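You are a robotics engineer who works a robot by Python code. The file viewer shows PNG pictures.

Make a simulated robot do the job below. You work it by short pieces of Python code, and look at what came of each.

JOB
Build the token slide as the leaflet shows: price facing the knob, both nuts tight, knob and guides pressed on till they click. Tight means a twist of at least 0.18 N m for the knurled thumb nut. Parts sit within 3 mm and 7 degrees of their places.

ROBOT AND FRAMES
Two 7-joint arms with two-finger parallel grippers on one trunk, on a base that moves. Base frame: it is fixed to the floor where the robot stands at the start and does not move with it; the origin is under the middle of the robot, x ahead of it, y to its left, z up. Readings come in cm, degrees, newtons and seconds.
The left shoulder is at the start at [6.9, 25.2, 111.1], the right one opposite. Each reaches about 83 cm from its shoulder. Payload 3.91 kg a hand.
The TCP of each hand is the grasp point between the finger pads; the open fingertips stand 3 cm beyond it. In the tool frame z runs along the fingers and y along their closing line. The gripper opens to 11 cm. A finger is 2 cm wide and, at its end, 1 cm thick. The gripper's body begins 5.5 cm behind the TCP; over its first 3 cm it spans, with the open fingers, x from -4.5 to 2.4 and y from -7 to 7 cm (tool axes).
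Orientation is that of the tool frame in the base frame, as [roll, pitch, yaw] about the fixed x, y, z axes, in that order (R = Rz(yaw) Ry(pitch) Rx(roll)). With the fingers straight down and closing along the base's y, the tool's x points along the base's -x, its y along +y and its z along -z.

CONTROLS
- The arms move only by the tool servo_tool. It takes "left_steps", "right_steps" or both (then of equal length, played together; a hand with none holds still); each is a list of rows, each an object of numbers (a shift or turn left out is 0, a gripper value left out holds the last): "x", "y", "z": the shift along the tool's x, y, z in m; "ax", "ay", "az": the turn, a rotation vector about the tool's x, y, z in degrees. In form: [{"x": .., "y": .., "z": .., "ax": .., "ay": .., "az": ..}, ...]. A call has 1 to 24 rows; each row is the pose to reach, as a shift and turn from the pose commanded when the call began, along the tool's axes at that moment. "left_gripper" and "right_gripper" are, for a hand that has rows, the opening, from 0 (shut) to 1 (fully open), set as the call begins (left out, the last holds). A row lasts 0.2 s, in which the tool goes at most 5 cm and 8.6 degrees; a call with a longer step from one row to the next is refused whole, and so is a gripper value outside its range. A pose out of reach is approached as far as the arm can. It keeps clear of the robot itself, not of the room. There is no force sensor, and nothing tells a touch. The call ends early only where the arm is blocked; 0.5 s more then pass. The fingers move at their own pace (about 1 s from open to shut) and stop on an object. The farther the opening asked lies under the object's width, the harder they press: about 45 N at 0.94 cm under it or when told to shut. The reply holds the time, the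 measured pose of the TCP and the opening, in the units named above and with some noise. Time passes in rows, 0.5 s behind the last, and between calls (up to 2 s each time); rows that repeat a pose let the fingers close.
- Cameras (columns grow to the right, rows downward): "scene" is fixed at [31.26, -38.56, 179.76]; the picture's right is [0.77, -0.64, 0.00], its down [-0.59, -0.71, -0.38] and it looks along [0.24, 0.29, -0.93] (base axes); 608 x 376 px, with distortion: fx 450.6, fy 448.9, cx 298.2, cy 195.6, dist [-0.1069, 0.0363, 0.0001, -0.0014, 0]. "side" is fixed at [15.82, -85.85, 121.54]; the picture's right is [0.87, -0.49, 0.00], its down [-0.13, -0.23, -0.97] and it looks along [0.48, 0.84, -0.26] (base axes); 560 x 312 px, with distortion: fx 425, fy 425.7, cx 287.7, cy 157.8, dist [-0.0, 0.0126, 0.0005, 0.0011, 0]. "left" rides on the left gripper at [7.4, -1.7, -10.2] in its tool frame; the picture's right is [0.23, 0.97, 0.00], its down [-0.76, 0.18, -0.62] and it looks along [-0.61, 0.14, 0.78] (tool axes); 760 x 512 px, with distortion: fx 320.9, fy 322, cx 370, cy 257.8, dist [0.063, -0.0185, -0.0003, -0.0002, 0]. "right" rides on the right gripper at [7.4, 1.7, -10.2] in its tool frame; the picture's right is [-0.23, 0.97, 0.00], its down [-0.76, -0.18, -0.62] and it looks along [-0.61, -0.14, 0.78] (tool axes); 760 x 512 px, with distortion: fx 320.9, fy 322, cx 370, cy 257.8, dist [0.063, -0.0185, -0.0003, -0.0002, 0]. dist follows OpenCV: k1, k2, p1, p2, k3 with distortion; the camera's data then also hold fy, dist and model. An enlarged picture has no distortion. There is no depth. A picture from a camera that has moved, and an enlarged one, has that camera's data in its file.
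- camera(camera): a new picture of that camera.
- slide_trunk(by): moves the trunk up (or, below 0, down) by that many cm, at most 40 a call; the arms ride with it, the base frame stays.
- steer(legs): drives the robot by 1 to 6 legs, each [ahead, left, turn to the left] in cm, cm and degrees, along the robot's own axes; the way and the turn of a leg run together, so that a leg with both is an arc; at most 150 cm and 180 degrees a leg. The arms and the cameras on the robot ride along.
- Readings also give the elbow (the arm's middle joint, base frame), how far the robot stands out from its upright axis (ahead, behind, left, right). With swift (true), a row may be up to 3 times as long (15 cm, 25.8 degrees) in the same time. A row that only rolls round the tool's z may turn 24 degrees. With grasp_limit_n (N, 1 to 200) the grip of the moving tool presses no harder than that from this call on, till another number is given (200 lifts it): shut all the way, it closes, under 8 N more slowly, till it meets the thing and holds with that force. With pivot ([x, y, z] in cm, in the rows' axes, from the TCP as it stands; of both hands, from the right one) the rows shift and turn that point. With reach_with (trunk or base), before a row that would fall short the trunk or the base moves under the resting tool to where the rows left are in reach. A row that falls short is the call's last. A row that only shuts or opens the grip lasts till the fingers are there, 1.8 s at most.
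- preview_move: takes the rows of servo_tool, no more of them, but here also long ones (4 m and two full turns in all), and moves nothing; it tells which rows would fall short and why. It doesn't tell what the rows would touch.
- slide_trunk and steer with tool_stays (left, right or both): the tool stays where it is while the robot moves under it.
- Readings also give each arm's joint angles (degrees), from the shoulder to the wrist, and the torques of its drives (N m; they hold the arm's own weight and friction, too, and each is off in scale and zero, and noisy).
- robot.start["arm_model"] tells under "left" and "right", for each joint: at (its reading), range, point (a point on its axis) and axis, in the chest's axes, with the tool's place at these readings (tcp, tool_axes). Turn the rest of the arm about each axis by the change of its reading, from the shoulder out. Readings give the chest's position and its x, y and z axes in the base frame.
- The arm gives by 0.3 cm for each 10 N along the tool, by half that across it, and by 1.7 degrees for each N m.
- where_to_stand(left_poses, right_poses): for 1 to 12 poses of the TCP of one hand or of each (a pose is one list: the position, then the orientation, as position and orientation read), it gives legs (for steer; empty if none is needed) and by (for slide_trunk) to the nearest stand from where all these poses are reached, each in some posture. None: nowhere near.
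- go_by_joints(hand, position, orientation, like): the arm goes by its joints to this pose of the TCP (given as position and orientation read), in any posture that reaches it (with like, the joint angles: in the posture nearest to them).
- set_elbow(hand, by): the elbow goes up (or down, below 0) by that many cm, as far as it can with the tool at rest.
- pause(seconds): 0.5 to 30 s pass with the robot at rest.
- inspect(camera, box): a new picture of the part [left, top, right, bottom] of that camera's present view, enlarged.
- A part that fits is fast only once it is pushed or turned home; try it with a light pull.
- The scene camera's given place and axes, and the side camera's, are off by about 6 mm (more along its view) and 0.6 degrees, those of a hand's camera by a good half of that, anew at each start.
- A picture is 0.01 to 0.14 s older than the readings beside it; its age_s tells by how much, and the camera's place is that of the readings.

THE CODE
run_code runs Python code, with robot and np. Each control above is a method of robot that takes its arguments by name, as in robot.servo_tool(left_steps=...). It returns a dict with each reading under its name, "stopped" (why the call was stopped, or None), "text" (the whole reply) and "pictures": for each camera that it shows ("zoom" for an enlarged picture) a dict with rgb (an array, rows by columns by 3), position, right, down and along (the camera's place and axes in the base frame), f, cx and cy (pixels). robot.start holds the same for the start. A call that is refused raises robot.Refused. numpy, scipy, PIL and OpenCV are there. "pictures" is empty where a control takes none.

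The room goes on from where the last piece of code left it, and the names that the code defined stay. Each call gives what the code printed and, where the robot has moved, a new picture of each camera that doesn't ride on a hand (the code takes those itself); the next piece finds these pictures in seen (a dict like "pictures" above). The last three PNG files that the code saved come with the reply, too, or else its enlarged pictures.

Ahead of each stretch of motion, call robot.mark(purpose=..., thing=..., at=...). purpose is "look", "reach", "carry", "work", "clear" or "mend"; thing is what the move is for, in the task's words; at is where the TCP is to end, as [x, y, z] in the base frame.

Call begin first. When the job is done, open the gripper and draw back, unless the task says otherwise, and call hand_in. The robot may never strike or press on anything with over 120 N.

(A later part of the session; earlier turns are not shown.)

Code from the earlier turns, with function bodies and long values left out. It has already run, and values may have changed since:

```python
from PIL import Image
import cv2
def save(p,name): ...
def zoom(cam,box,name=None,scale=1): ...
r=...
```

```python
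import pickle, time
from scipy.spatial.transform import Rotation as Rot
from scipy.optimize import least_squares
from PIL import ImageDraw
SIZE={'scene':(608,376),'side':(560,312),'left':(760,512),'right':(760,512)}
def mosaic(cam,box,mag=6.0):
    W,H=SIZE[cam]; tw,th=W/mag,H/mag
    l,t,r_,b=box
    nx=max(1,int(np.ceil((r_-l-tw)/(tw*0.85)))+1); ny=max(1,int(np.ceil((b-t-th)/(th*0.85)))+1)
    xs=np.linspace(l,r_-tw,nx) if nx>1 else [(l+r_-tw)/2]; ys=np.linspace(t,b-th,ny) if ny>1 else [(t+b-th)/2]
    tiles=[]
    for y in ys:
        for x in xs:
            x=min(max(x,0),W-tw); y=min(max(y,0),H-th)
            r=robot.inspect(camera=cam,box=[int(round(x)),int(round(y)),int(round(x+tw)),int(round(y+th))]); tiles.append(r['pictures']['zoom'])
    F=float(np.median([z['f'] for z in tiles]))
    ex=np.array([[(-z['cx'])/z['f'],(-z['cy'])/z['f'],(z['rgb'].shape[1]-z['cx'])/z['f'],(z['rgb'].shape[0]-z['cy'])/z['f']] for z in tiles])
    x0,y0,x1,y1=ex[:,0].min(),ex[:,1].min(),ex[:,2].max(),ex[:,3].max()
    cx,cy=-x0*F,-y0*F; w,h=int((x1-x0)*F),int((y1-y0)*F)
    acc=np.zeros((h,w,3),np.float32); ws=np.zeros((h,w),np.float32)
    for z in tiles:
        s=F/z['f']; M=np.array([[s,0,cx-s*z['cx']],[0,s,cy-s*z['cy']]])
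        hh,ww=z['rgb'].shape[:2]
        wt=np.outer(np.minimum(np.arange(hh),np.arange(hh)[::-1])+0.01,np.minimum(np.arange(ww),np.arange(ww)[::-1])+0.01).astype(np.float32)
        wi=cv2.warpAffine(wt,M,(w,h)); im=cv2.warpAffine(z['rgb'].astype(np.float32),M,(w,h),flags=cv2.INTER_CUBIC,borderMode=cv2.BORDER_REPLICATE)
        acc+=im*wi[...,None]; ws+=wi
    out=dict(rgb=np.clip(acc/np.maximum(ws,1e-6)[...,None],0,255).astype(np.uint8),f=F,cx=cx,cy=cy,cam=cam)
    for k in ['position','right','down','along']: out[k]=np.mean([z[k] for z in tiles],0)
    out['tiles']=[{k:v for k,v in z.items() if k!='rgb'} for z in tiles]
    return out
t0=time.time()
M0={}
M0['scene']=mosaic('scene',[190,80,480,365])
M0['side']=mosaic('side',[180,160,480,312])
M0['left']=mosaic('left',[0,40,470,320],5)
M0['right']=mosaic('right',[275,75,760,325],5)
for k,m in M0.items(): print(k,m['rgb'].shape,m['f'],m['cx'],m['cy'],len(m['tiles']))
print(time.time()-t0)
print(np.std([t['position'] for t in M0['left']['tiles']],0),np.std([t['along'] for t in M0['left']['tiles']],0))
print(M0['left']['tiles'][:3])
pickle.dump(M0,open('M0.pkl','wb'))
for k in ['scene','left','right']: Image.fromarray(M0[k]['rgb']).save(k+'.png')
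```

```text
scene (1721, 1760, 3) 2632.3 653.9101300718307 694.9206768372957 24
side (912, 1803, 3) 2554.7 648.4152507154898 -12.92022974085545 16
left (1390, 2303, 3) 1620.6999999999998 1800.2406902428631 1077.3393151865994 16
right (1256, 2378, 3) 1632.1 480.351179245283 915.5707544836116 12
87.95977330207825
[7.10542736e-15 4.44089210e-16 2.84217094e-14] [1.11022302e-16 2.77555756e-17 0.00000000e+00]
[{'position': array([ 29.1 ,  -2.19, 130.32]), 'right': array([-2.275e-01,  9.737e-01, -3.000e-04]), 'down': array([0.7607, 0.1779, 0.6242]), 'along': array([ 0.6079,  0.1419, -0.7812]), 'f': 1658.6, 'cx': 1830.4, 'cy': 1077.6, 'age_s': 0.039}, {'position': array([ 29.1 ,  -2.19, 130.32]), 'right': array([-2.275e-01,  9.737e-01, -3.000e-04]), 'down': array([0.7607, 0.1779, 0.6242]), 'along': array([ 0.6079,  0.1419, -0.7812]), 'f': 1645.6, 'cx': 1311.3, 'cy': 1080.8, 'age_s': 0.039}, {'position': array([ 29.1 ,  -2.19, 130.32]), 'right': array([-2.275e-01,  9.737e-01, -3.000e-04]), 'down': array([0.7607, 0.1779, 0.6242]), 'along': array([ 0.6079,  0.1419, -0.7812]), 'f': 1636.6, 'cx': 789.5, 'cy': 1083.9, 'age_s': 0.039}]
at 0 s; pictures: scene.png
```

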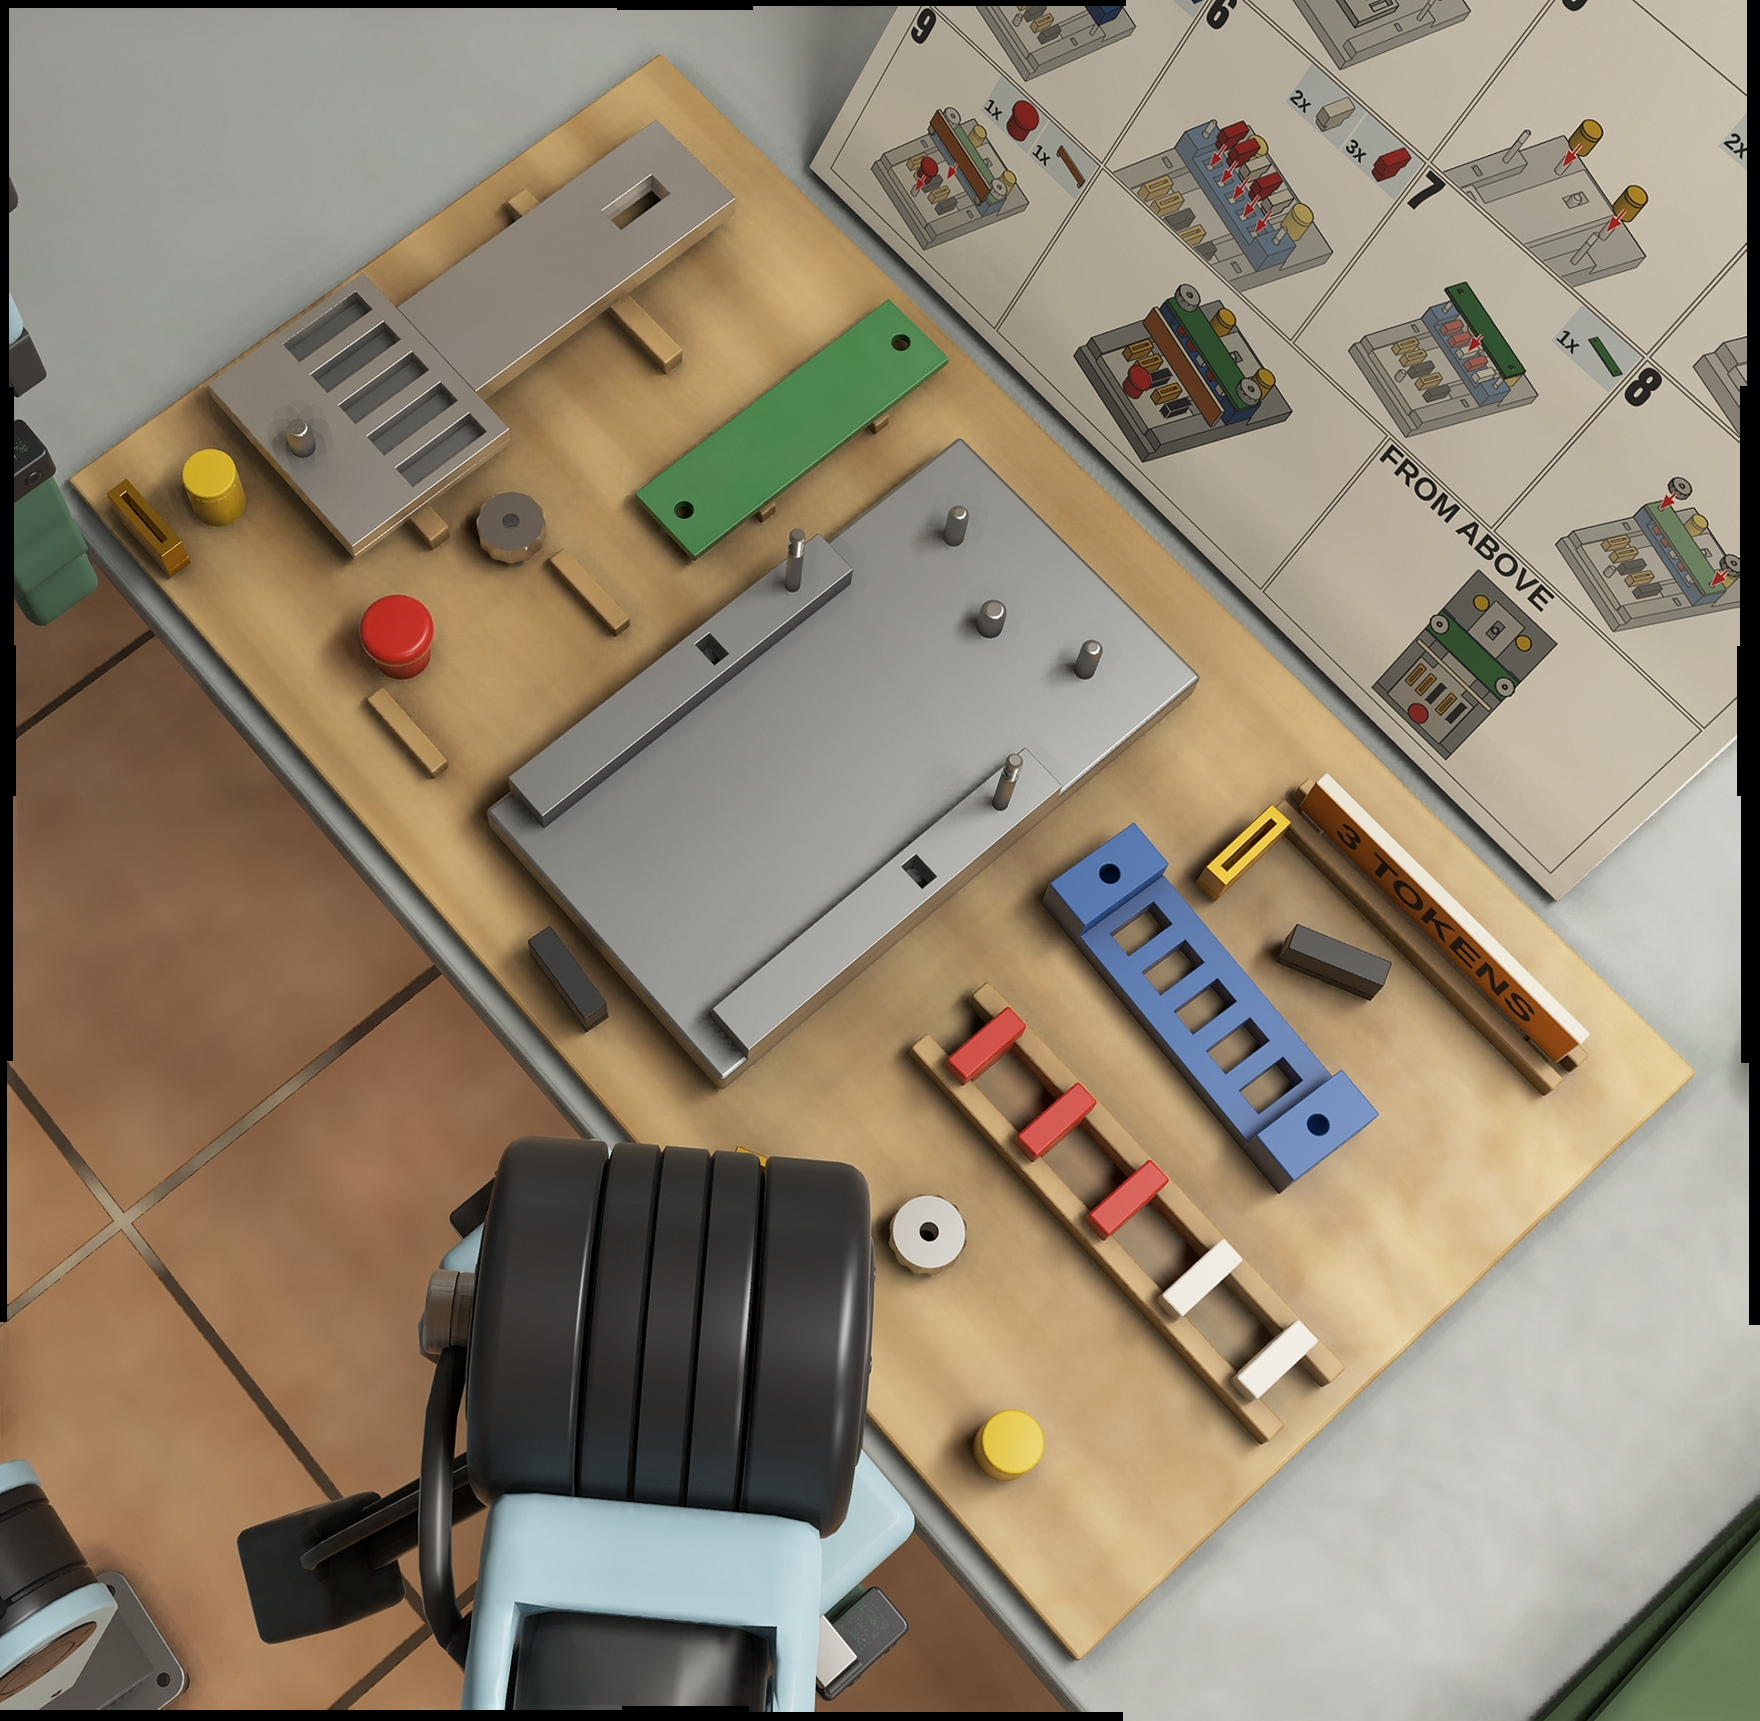

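View /workdir/runs/start0/left.png

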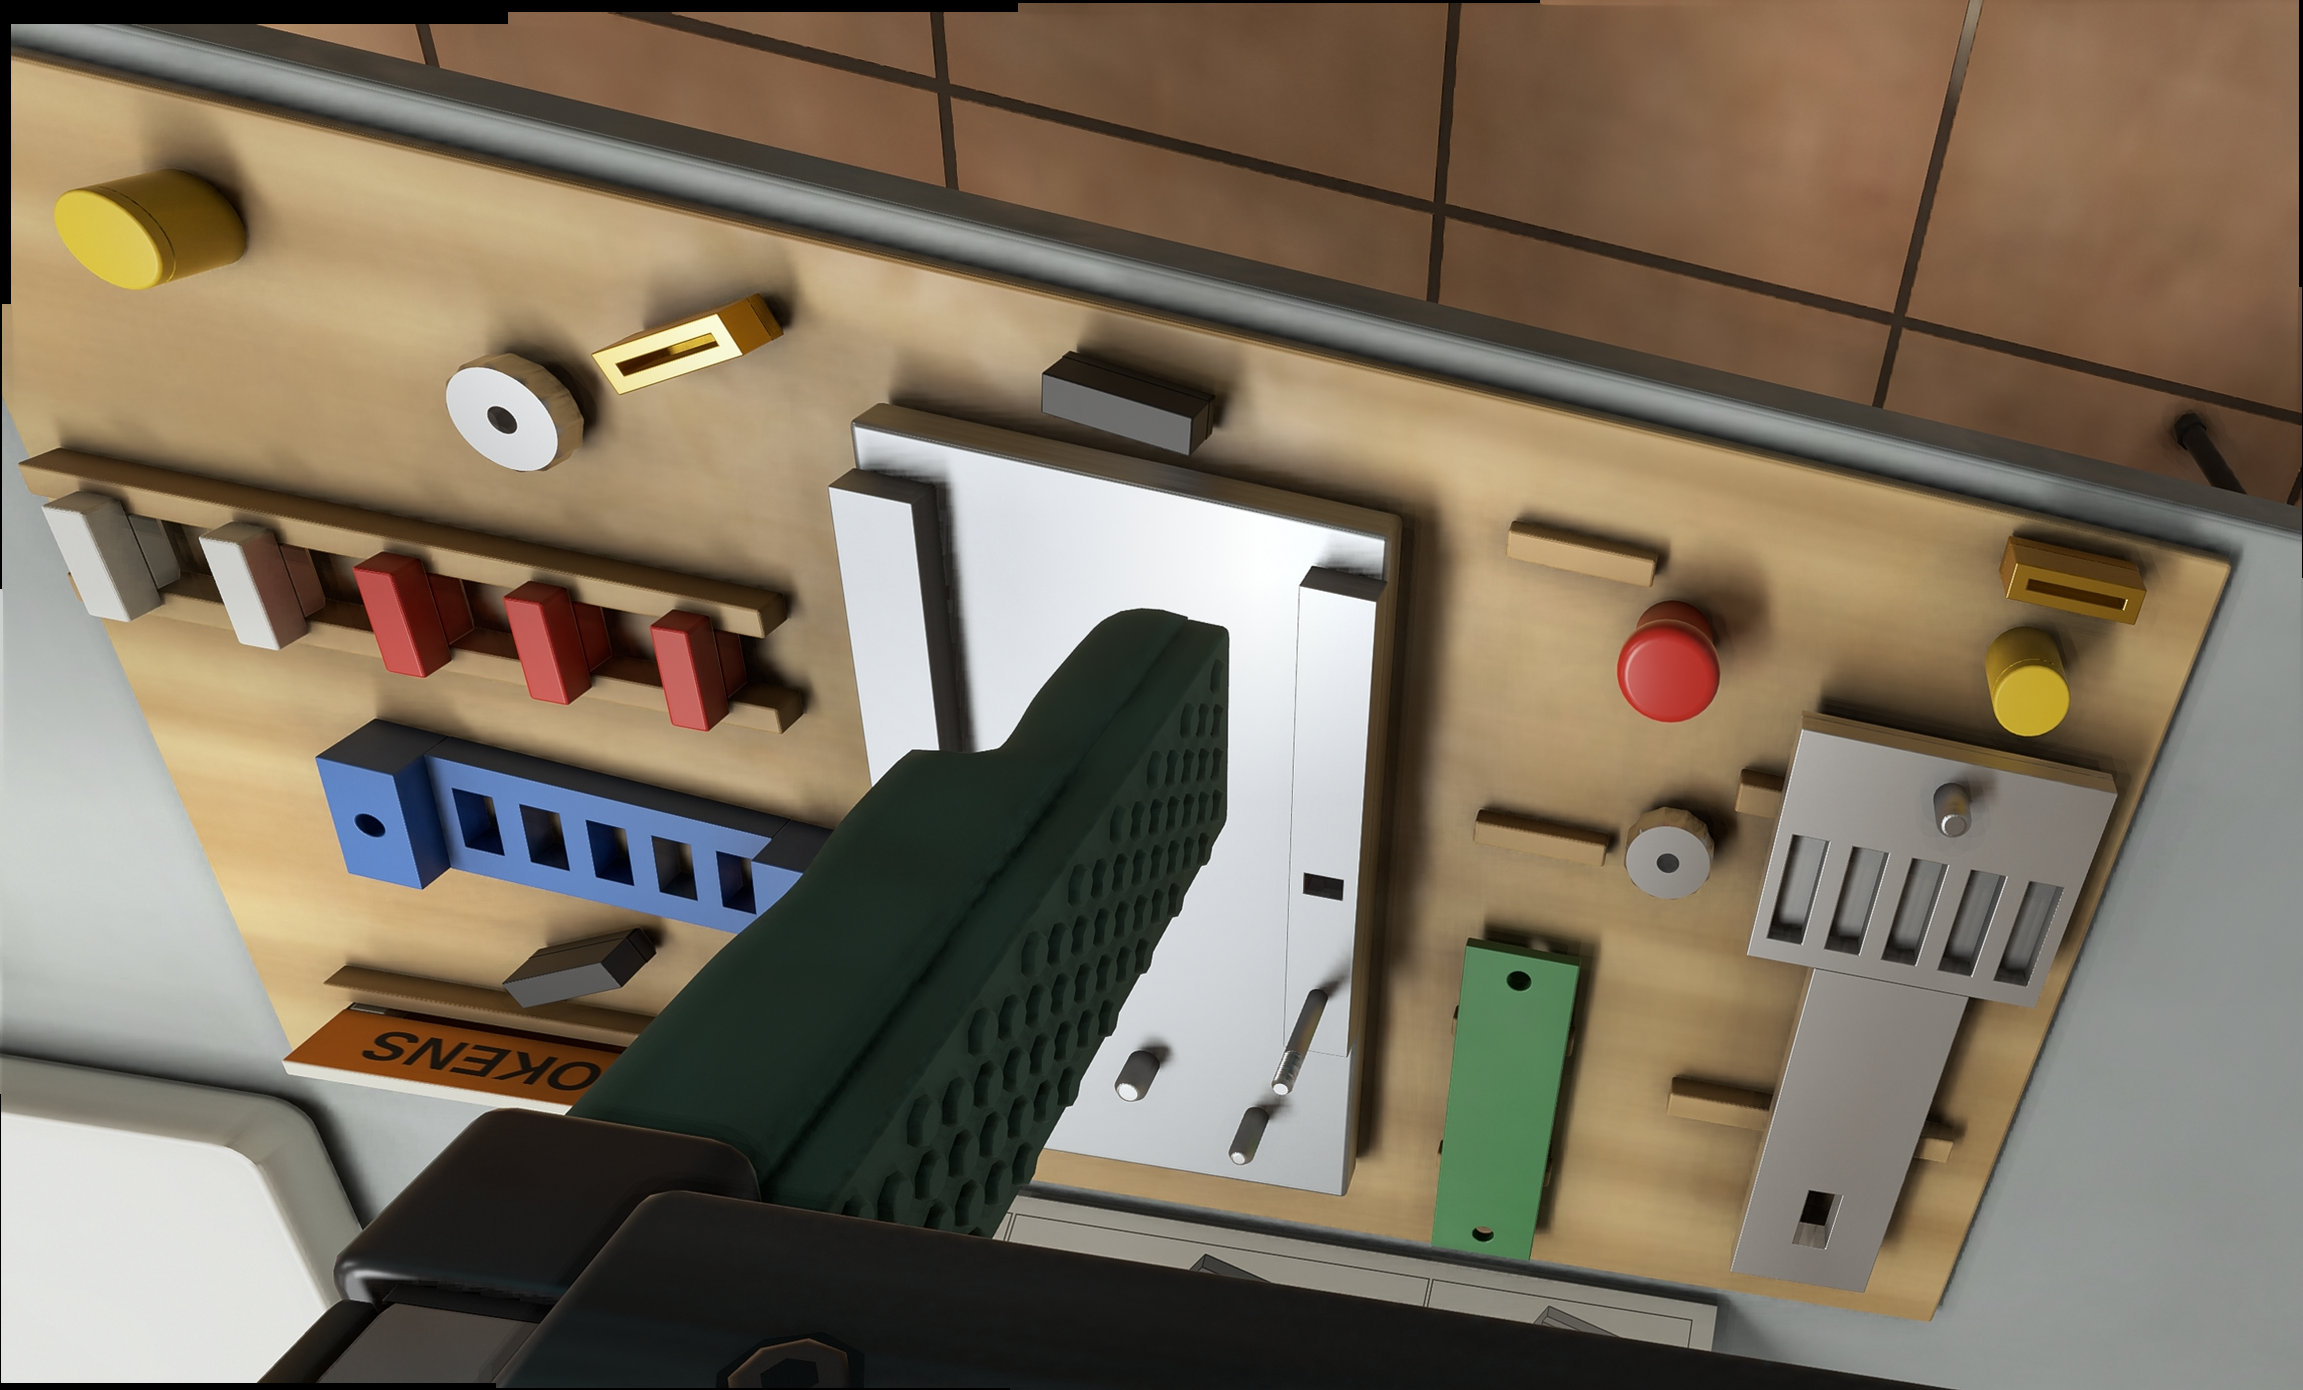

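View /workdir/runs/start0/right.png

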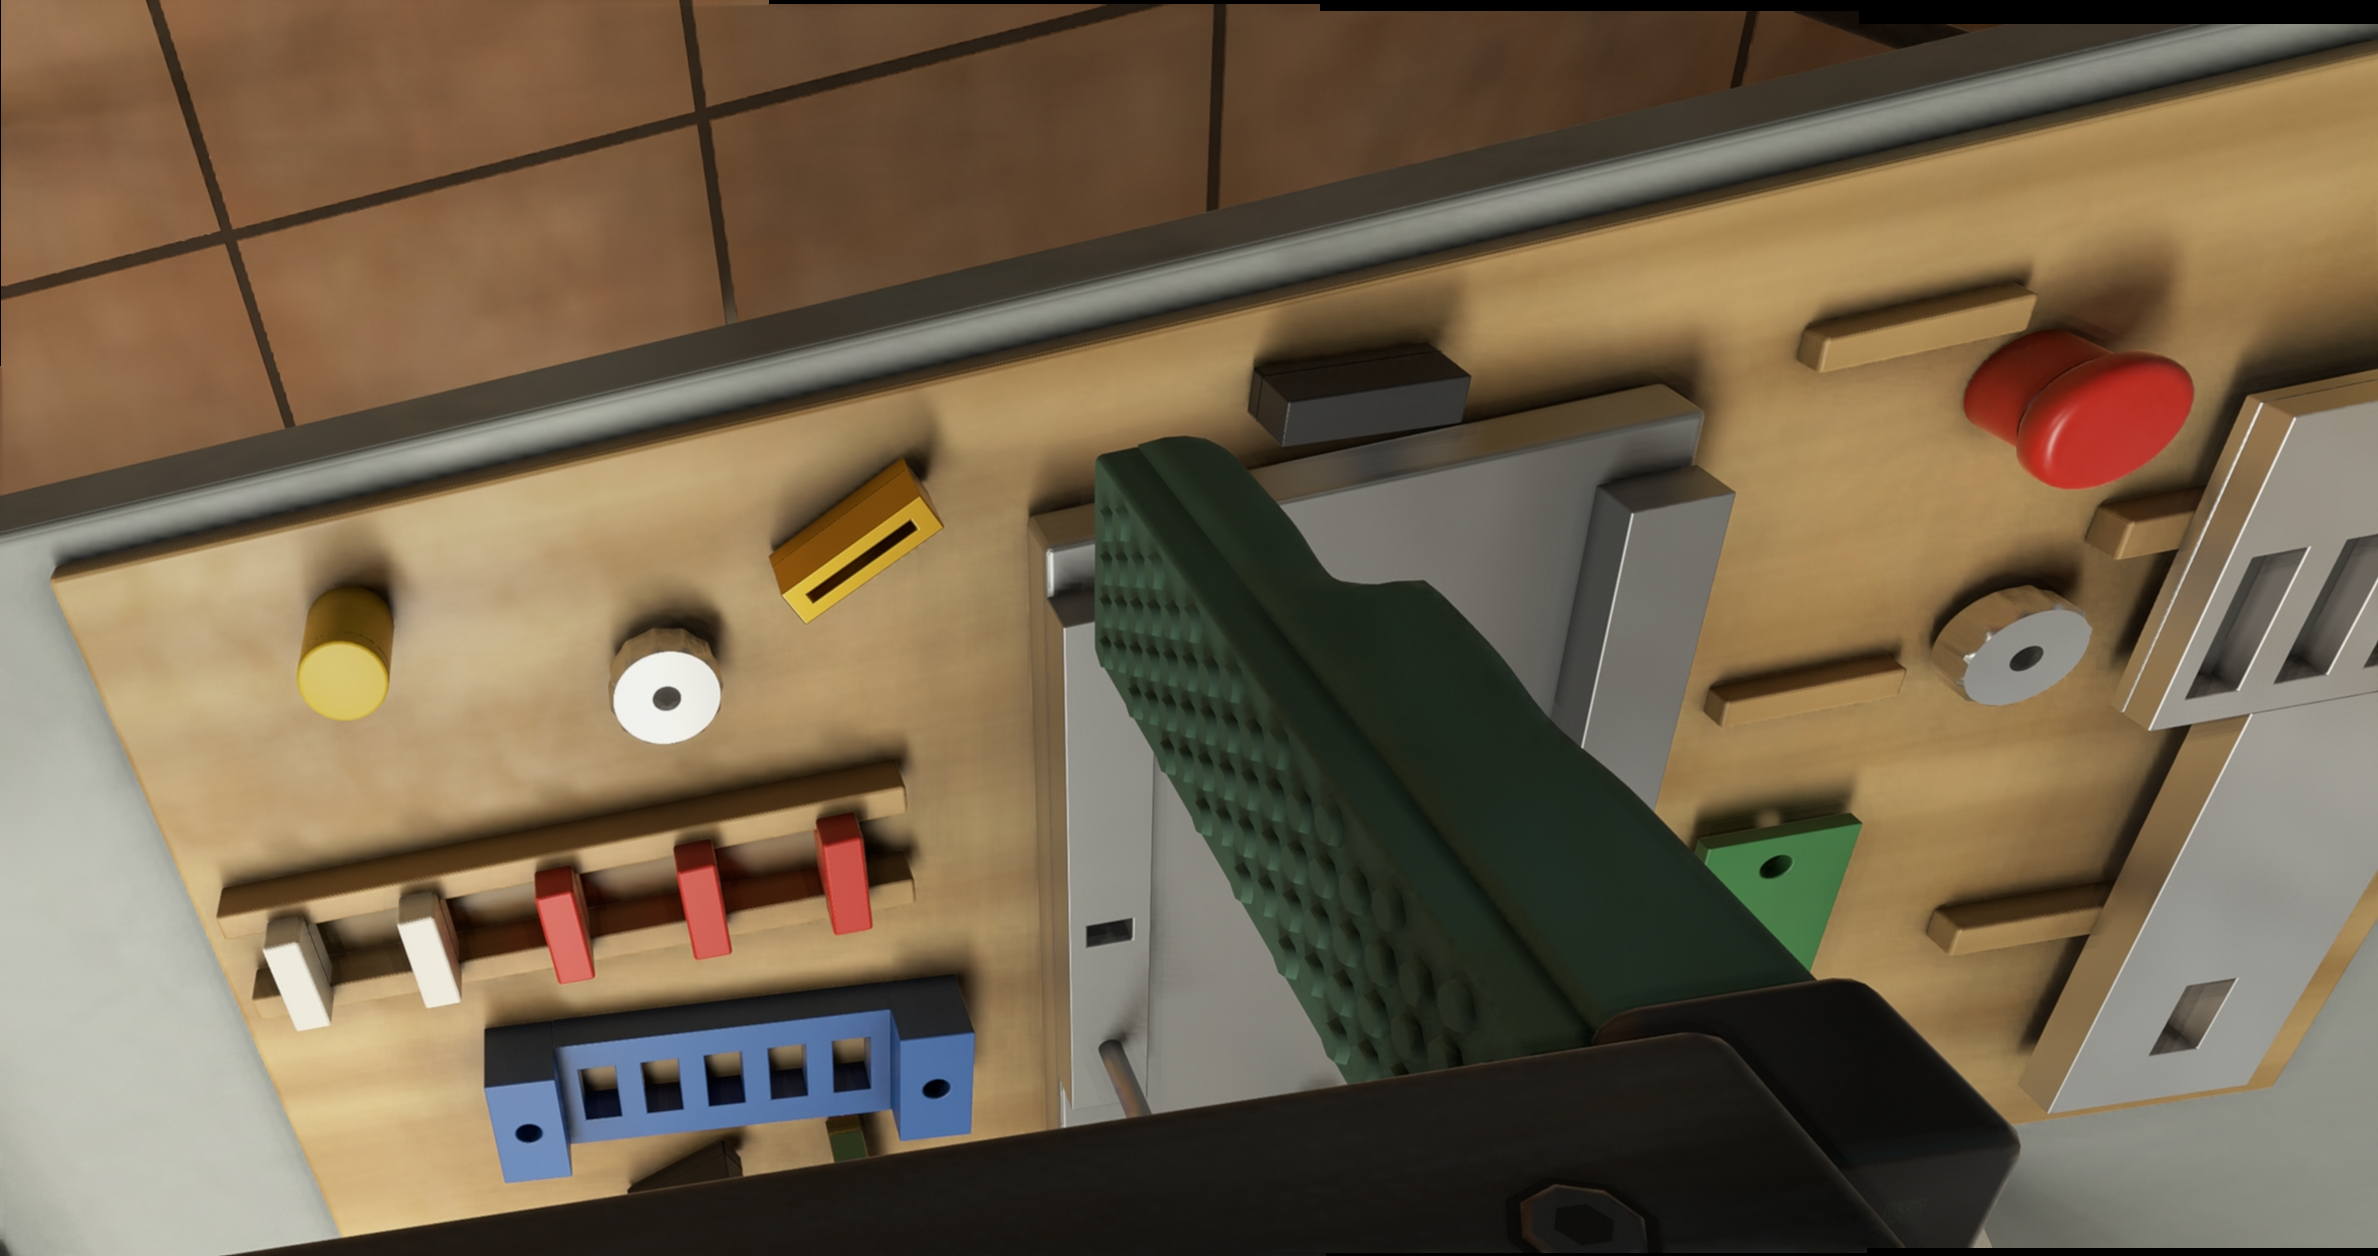

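```python
Image.fromarray(M0['side']['rgb']).save('side.png')
```

```text
at 0 s; pictures: side.png
```

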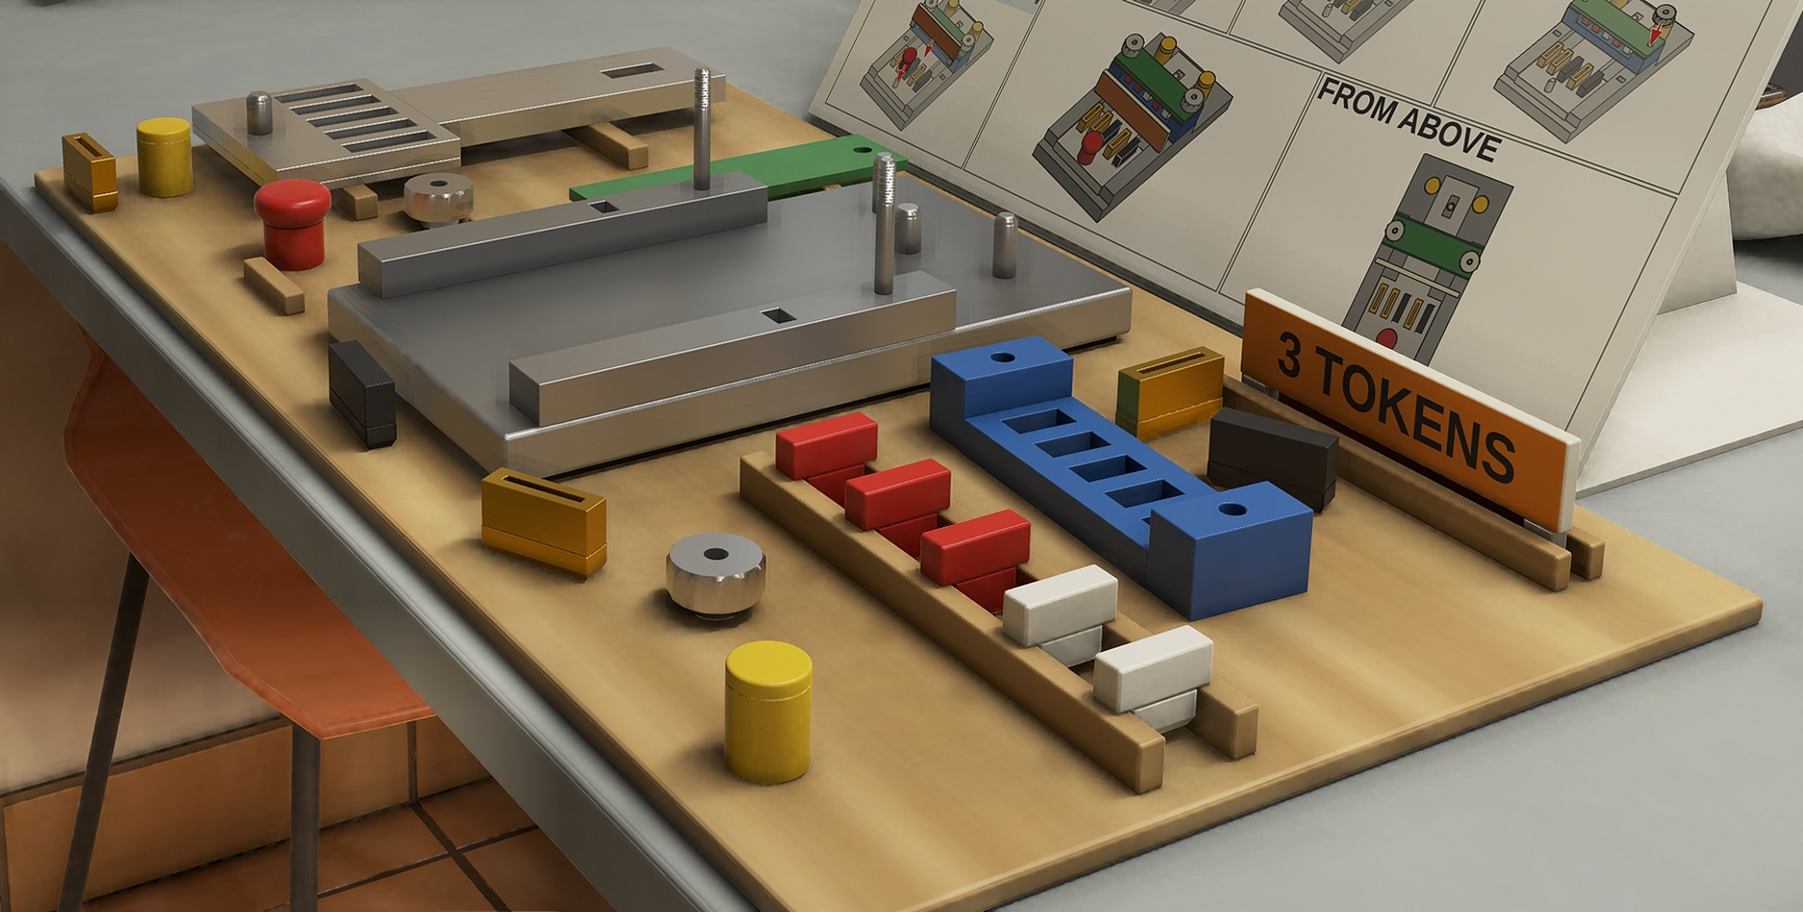

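```python
OBS={
'nutR':dict(scene=(929,1231.5),side=(716,554),left=(502,420),right=(666.5,698)),
'nutL':dict(scene=(511,521),side=(438,183),left=(1668,862),right=(2026,658)),
'brR':dict(scene=(1318,1125),side=(1233,509),left=(370,825),right=(529,1133)),
'brL':dict(scene=(1110,873),side=(1002.5,357.5),right=(936,1088)),
'covN':dict(scene=(683.5,510),left=(1519,980.5),right=(1776,866)),
'covF':dict(scene=(901,342.5),side=(862,150),left=(1482.5,1233.5)),
'studL':dict(scene=(798,533.5),side=(702.5,70),left=(1281,1088)),
'studR':dict(scene=(1015,760),side=(885,158)),
'pinC':dict(scene=(993,607),side=(908,207),left=(1129,1092)),
'pinL':dict(scene=(959,511),left=(1240,1157)),
'pinR':dict(scene=(1093,645),side=(1006,215)),
'pinS':dict(scene=(299,426),side=(259,94),left=(1954,825)),
'rLno':dict(scene=(510,780),side=(359,241),left=(1377,601),right=(1735,491)),
'rLni':dict(scene=(542,817),side=(382,260),left=(1300,586),right=(1632,513)),
'rRni':dict(scene=(714,1012),side=(510,364),left=(912,503)),
'rRno':dict(scene=(749,1050),side=(540,389),left=(829,486),right=(1064,627)),
'rLfi':dict(scene=(852,570),side=(767,184),left=(1284,1044)),
'rRfo':dict(scene=(1062,784),side=(955,289)),
'sockL':dict(scene=(712,649),side=(604,207),left=(1323,886.5)),
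'sockR':dict(scene=(919,871.5),side=(779,316),right=(1110,932)),
'shNR':dict(scene=(354,545),left=(1804,730),right=(2295,418),side=(282,166)),
'shFR':dict(scene=(510,435),left=(1748,955),right=(2150,730),side=(459,141)),
'shNL':dict(scene=(209,385),side=(192,103),left=(2117,795)),
'shFL':dict(scene=(364,272),side=(367,78),left=(2036,1006)),
'stFR':dict(scene=(735,201),side=(724,74),left=(1731,1272),right=(2048,1112)),
'stFL':dict(scene=(657,120),side=(667,46),left=(1865,1291),right=(2247,1084)),
'guideR':dict(scene=(1012.5,1441.5),side=(768.5,663),left=(108,239),right=(343,680)),
'guideL':dict(scene=(209.5,473.5),side=(163,127),left=(2031,701)),
'bdNL':dict(scene=(71,481),side=(35,173),left=(2229,564)),
'bdNR':dict(scene=(1077,1657),right=(52,578)),
'bdFR':dict(scene=(1694,1072),side=(1762,601)),
'bdFL':dict(scene=(660,56),left=(1931,1320)),
'brNRt':dict(scene=(1283,1182),side=(1191,538),left=(316,759),right=(485,1088)),
'brFRt':dict(scene=(1378,1113),side=(1313,512),left=(349,876),right=(505,1183)),
'brNLt':dict(scene=(1048,886),side=(931,353),right=(974,1032)),
'brFLt':dict(scene=(1134,823),side=(1037,335),right=(971,1133)),
}
def camR(m): 
    R=np.array([m['right'],m['down'],m['along']]).T
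    U,S,Vt=np.linalg.svd(R); return U@Vt
def projRP(R,p,m,X):
    q=(np.asarray(X,float)-p)@R
    return np.stack([m['cx']+m['f']*q[...,0]/q[...,2],m['cy']+m['f']*q[...,1]/q[...,2]],-1)
def triRP(rays):
    A=np.zeros((3,3));b=np.zeros(3)
    for p,d in rays:
        d=d/np.linalg.norm(d);P=np.eye(3)-np.outer(d,d);A+=P;b+=P@p
    return np.linalg.solve(A,b)
cams=['scene','side','left','right']; names=list(OBS)
def nray(m,uv): return m['position'],camR(m)@np.array([(uv[0]-m['cx'])/m['f'],(uv[1]-m['cy'])/m['f'],1])
X0=np.array([triRP([nray(M0[c],uv) for c,uv in OBS[n].items()]) for n in names])
LEVEL=[['bdNL','bdNR','bdFR','bdFL'],['rLno','rLni','rRni','rRno','rLfi','rRfo','sockL','sockR'],['shNR','shFR','shNL','shFL','stFR','stFL'],['nutL','nutR'],['guideL','guideR'],['studL','studR'],['pinL','pinR'],['brR','brL','brNRt','brFRt','brNLt','brFLt'],['covN','covF']]
R0={c:camR(M0[c]) for c in cams}
def res(x):
    X=x[24:].reshape(-1,3); out=[]
    for i,c in enumerate(cams):
        d=x[6*i:6*i+6]; R=R0[c]@Rot.from_rotvec(np.radians(d[3:])).as_matrix(); p=M0[c]['position']+R0[c]@d[:3]
        for j,n in enumerate(names):
            if c in OBS[n]: out+=list((projRP(R,p,M0[c],X[j])-OBS[n][c])/1.0)
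        s=(np.array([.35,.35,.6,.35,.35,.35]) if i<2 else np.array([.2,.2,.3,.2,.2,.2]))
        out+=list(d/s)
    for g in LEVEL:
        z=np.array([X[names.index(n),2] for n in g]); out+=list((z-z.mean())/0.02)
    return np.array(out)
s=least_squares(res,np.r_[np.zeros(24),X0.ravel()],loss='soft_l1')
np.set_printoptions(precision=3,suppress=True,linewidth=160)
print(s.x[:24].reshape(4,6), np.sqrt(np.mean(s.fun**2)))
X=s.x[24:].reshape(-1,3); PT=dict(zip(names,X))
for j,n in enumerate(names):
    e={}
    for i,c in enumerate(cams):
        if c in OBS[n]:
            d=s.x[6*i:6*i+6]; R=R0[c]@Rot.from_rotvec(np.radians(d[3:])).as_matrix(); p=M0[c]['position']+R0[c]@d[:3]
            e[c[:2]]=np.round(projRP(R,p,M0[c],X[j])-OBS[n][c],1).tolist()
    print(n,X[j].round(2),e)
CORR={c:s.x[6*i:6*i+6].copy() for i,c in enumerate(cams)}
```

```text
[[-0.247 -0.12  -1.313 -0.284 -0.229  0.389]
 [-0.014  0.384  0.405 -0.133 -0.134 -0.241]
 [-0.186  0.063 -0.065  0.227 -0.048  0.077]
 [ 0.057 -0.051  0.022 -0.066  0.021 -0.188]] 1.0504154913255266
nutR [ 48.69 -31.56  87.93] {'sc': [0.1, 0.1], 'si': [0.3, -0.1], 'le': [0.1, -0.3], 'ri': [0.1, -0.1]}
nutL [54.77 -0.54 87.93] {'sc': [0.3, 1.0], 'si': [0.5, -0.1], 'le': [0.0, 0.4], 'ri': [0.3, -0.4]}
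brR [ 61.57 -37.68  88.81] {'sc': [-0.1, -0.3], 'si': [-0.9, 0.4], 'le': [-0.3, 0.4], 'ri': [-0.3, 0.5]}
brL [ 62.38 -26.2   88.81] {'sc': [-0.2, 0.9], 'si': [-0.0, -0.2], 'ri': [0.3, 0.7]}
covN [60.35 -4.4  87.62] {'sc': [0.4, 0.6], 'le': [0.5, -0.1], 'ri': [0.1, 0.2]}
covF [71.88 -4.34 87.62] {'sc': [0.1, 0.8], 'si': [0.4, -0.7], 'le': [0.5, -0.0]}
studL [ 60.78 -10.27  94.29] {'sc': [-0.1, 1.2], 'si': [0.1, -2.1], 'le': [0.2, 0.3]}
studR [ 60.83 -21.74  94.31] {'sc': [-1.1, -0.1], 'si': [0.8, 0.8]}
pinC [ 65.88 -15.96  89.93] {'sc': [0.8, 2.7], 'si': [-0.5, -0.2], 'le': [0.6, 0.6]}
pinL [ 67.38 -12.3   90.5 ] {'sc': [0.0, 2.3], 'le': [0.5, 0.7]}
pinR [ 67.5  -19.53  90.5 ] {'sc': [-0.5, 0.1], 'si': [0.4, -0.2]}
pinS [50.44  7.04 90.09] {'sc': [-0.0, 1.9], 'si': [0.3, -0.2], 'le': [0.5, 0.3]}
rLno [47.68 -9.37 89.72] {'sc': [-1.1, -1.7], 'si': [-1.1, 2.2], 'le': [-0.3, 0.2], 'ri': [-0.3, 0.3]}
rLni [ 47.71 -11.33  89.72] {'sc': [0.9, -0.8], 'si': [-0.2, 1.2], 'le': [-0.1, -0.2], 'ri': [0.2, -0.2]}
rRni [ 47.74 -20.91  89.69] {'sc': [-0.9, -2.0], 'si': [0.3, -1.2], 'le': [-1.3, -0.3]}
rRno [ 47.77 -22.84  89.71] {'sc': [-0.1, -0.0], 'si': [-0.1, -3.9], 'le': [-0.0, 0.2], 'ri': [-0.4, -0.3]}
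rLfi [ 62.96 -11.23  89.72] {'sc': [0.3, 0.2], 'si': [-0.5, 2.3], 'le': [0.2, 0.7]}
rRfo [ 63.1  -22.66  89.72] {'sc': [-0.7, 0.1], 'si': [0.6, 0.0]}
sockL [ 56.76 -10.29  89.72] {'sc': [0.4, 0.7], 'si': [0.4, -0.1], 'le': [0.9, -0.3]}
sockR [ 56.83 -21.79  89.72] {'sc': [-0.1, -0.1], 'si': [-0.2, -0.0], 'ri': [-0.1, 0.1]}
shNR [49.33  2.4  88.5 ] {'sc': [-0.3, 0.1], 'si': [-4.7, 3.4], 'le': [-0.7, 0.5], 'ri': [0.4, 0.6]}
shFR [57.11  2.44 88.51] {'sc': [-0.7, -6.0], 'si': [1.0, -3.1], 'le': [-0.1, -0.8], 'ri': [-0.5, -0.5]}
shNL [49.23 11.71 88.51] {'sc': [0.1, -0.9], 'si': [0.3, 1.5], 'le': [0.1, -0.6]}
shFL [57.06 11.81 88.5 ] {'sc': [-0.4, 0.3], 'si': [-1.4, -0.5], 'le': [-0.6, 2.0]}
stFR [70.78  4.69 88.51] {'sc': [0.1, -1.3], 'si': [0.3, 0.6], 'le': [-0.2, -2.2], 'ri': [0.1, -0.0]}
stFL [70.8   9.73 88.5 ] {'sc': [-0.6, -0.0], 'si': [-0.2, -0.3], 'le': [-0.3, 0.9], 'ri': [-0.2, -0.2]}
guideR [ 45.89 -38.68  88.99] {'sc': [-0.3, -0.3], 'si': [-0.0, 0.2], 'le': [0.0, 0.5], 'ri': [-0.5, -0.4]}
guideL [46.81  8.25 88.98] {'sc': [0.2, 0.2], 'si': [0.3, -1.3], 'le': [0.1, -0.3]}
bdNL [42.84 13.04 86.18] {'sc': [-0.2, -0.7], 'si': [-0.2, 0.1], 'le': [-0.4, -0.1]}
bdNR [ 43.21 -45.27  86.18] {'sc': [0.0, 0.1], 'ri': [0.1, 0.0]}
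bdFR [ 74.38 -45.13  86.17] {'sc': [0.4, 0.1], 'si': [-0.3, -0.0]}
bdFL [74.03 13.34 86.18] {'sc': [0.2, -0.3], 'le': [0.0, -0.4]}
brNRt [ 59.44 -38.46  88.83] {'sc': [7.9, -2.0], 'si': [0.5, 0.1], 'le': [-0.1, -3.4], 'ri': [0.6, -1.5]}
brFRt [ 63.5  -38.79  88.8 ] {'sc': [0.7, 0.7], 'si': [0.0, -1.8], 'le': [0.1, -2.5], 'ri': [0.7, 0.7]}
brNLt [ 60.4  -25.09  88.83] {'sc': [1.5, -1.2], 'si': [-0.8, 3.5], 'ri': [-0.1, -0.3]}
brFLt [ 64.41 -25.34  88.81] {'sc': [-0.5, -0.0], 'si': [0.1, 0.3], 'ri': [-0.1, 0.4]}
at 0 s; pictures: none, as the robot has not moved
```

```python
def cam(m):
    c=m['cam']; d=CORR[c]; R=camR(m)
    return R@Rot.from_rotvec(np.radians(d[3:])).as_matrix(), m['position']+R@d[:3]
def proj(m,X):
    R,p=cam(m); return projRP(R,p,m,X)
def ray(m,uv):
    R,p=cam(m); return p,R@np.array([(uv[0]-m['cx'])/m['f'],(uv[1]-m['cy'])/m['f'],1])
def onax(m,uv,val,ax=2):
    p,d=ray(m,uv); return p+d*(val-p[ax])/d[ax]
def onz(m,uv,z): return onax(m,uv,z,2)
def tri(*obs):
    X=triRP([ray(m,uv) for m,uv in obs]); 
    e=[np.round(proj(m,X)-uv,1).tolist() for m,uv in obs]
    return X,e
def zat(m,uv,xy):
    p,d=ray(m,uv); t=((np.array(xy[:2])-p[:2])@d[:2])/(d[:2]@d[:2]); return p+t*d
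def crop(m,box,s=3,name=None,step=20):
    l,t,r,b=box
    M=np.array([[s,0,-s*l],[0,s,-s*t]],float)
    im=cv2.warpAffine(m['rgb'],M,(int((r-l)*s),int((b-t)*s)),flags=cv2.INTER_CUBIC)
    out=dict(m); out.update(rgb=im,f=m['f']*s,cx=(m['cx']-l)*s,cy=(m['cy']-t)*s)
    if name: Image.fromarray(im).save(name)
    return out
def ortho(m,z,xr,yr,ppc=100,grid=1.0,name=None,gain=1.0):
    # picture: up = +x, left = +y
    H=int((xr[1]-xr[0])*ppc); W=int((yr[1]-yr[0])*ppc)
    xs=xr[1]-np.arange(H)/ppc; ys=yr[1]-np.arange(W)/ppc
    G=np.stack([*np.meshgrid(xs,ys,indexing='ij'),np.full((H,W),z)],-1)
    uv=proj(m,G).astype(np.float32)
    im=cv2.remap(m['rgb'],uv[...,0],uv[...,1],cv2.INTER_CUBIC)
    if gain!=1: im=(255*(im/255.)**(1/gain)).astype(np.uint8)
    im=np.ascontiguousarray(im)
    if grid:
        for x in np.arange(np.ceil(xr[0]/grid)*grid,xr[1],grid):
            v=int(round((xr[1]-x)*ppc)); cv2.putText(im,'%g'%x,(2,v-2),0,0.45,(0,255,255),1)
            for y in np.arange(np.ceil(yr[0]/grid)*grid,yr[1],grid):
                u=int(round((yr[1]-y)*ppc)); cv2.drawMarker(im,(u,v),(0,255,255),cv2.MARKER_CROSS,7,1)
        for y in np.arange(np.ceil(yr[0]/grid)*grid,yr[1],grid):
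            u=int(round((yr[1]-y)*ppc)); cv2.putText(im,'%g'%y,(u+2,12),0,0.45,(0,255,255),1)
    if name: Image.fromarray(im).save(name)
    return im
sc,si,le,ri=[M0[c] for c in cams]
a=ortho(sc,88.5,(48,72),(1,13),50); b=ortho(le,88.5,(48,72),(1,13),50)
Image.fromarray(np.hstack([a,b])).save('a.png')
c1=crop(si,(40,30,540,300),3,'b.png')
c2=crop(si,(450,400,1300,820),2,'c.png')
```

```text
at 0 s; pictures: a.png, b.png, c.png
```

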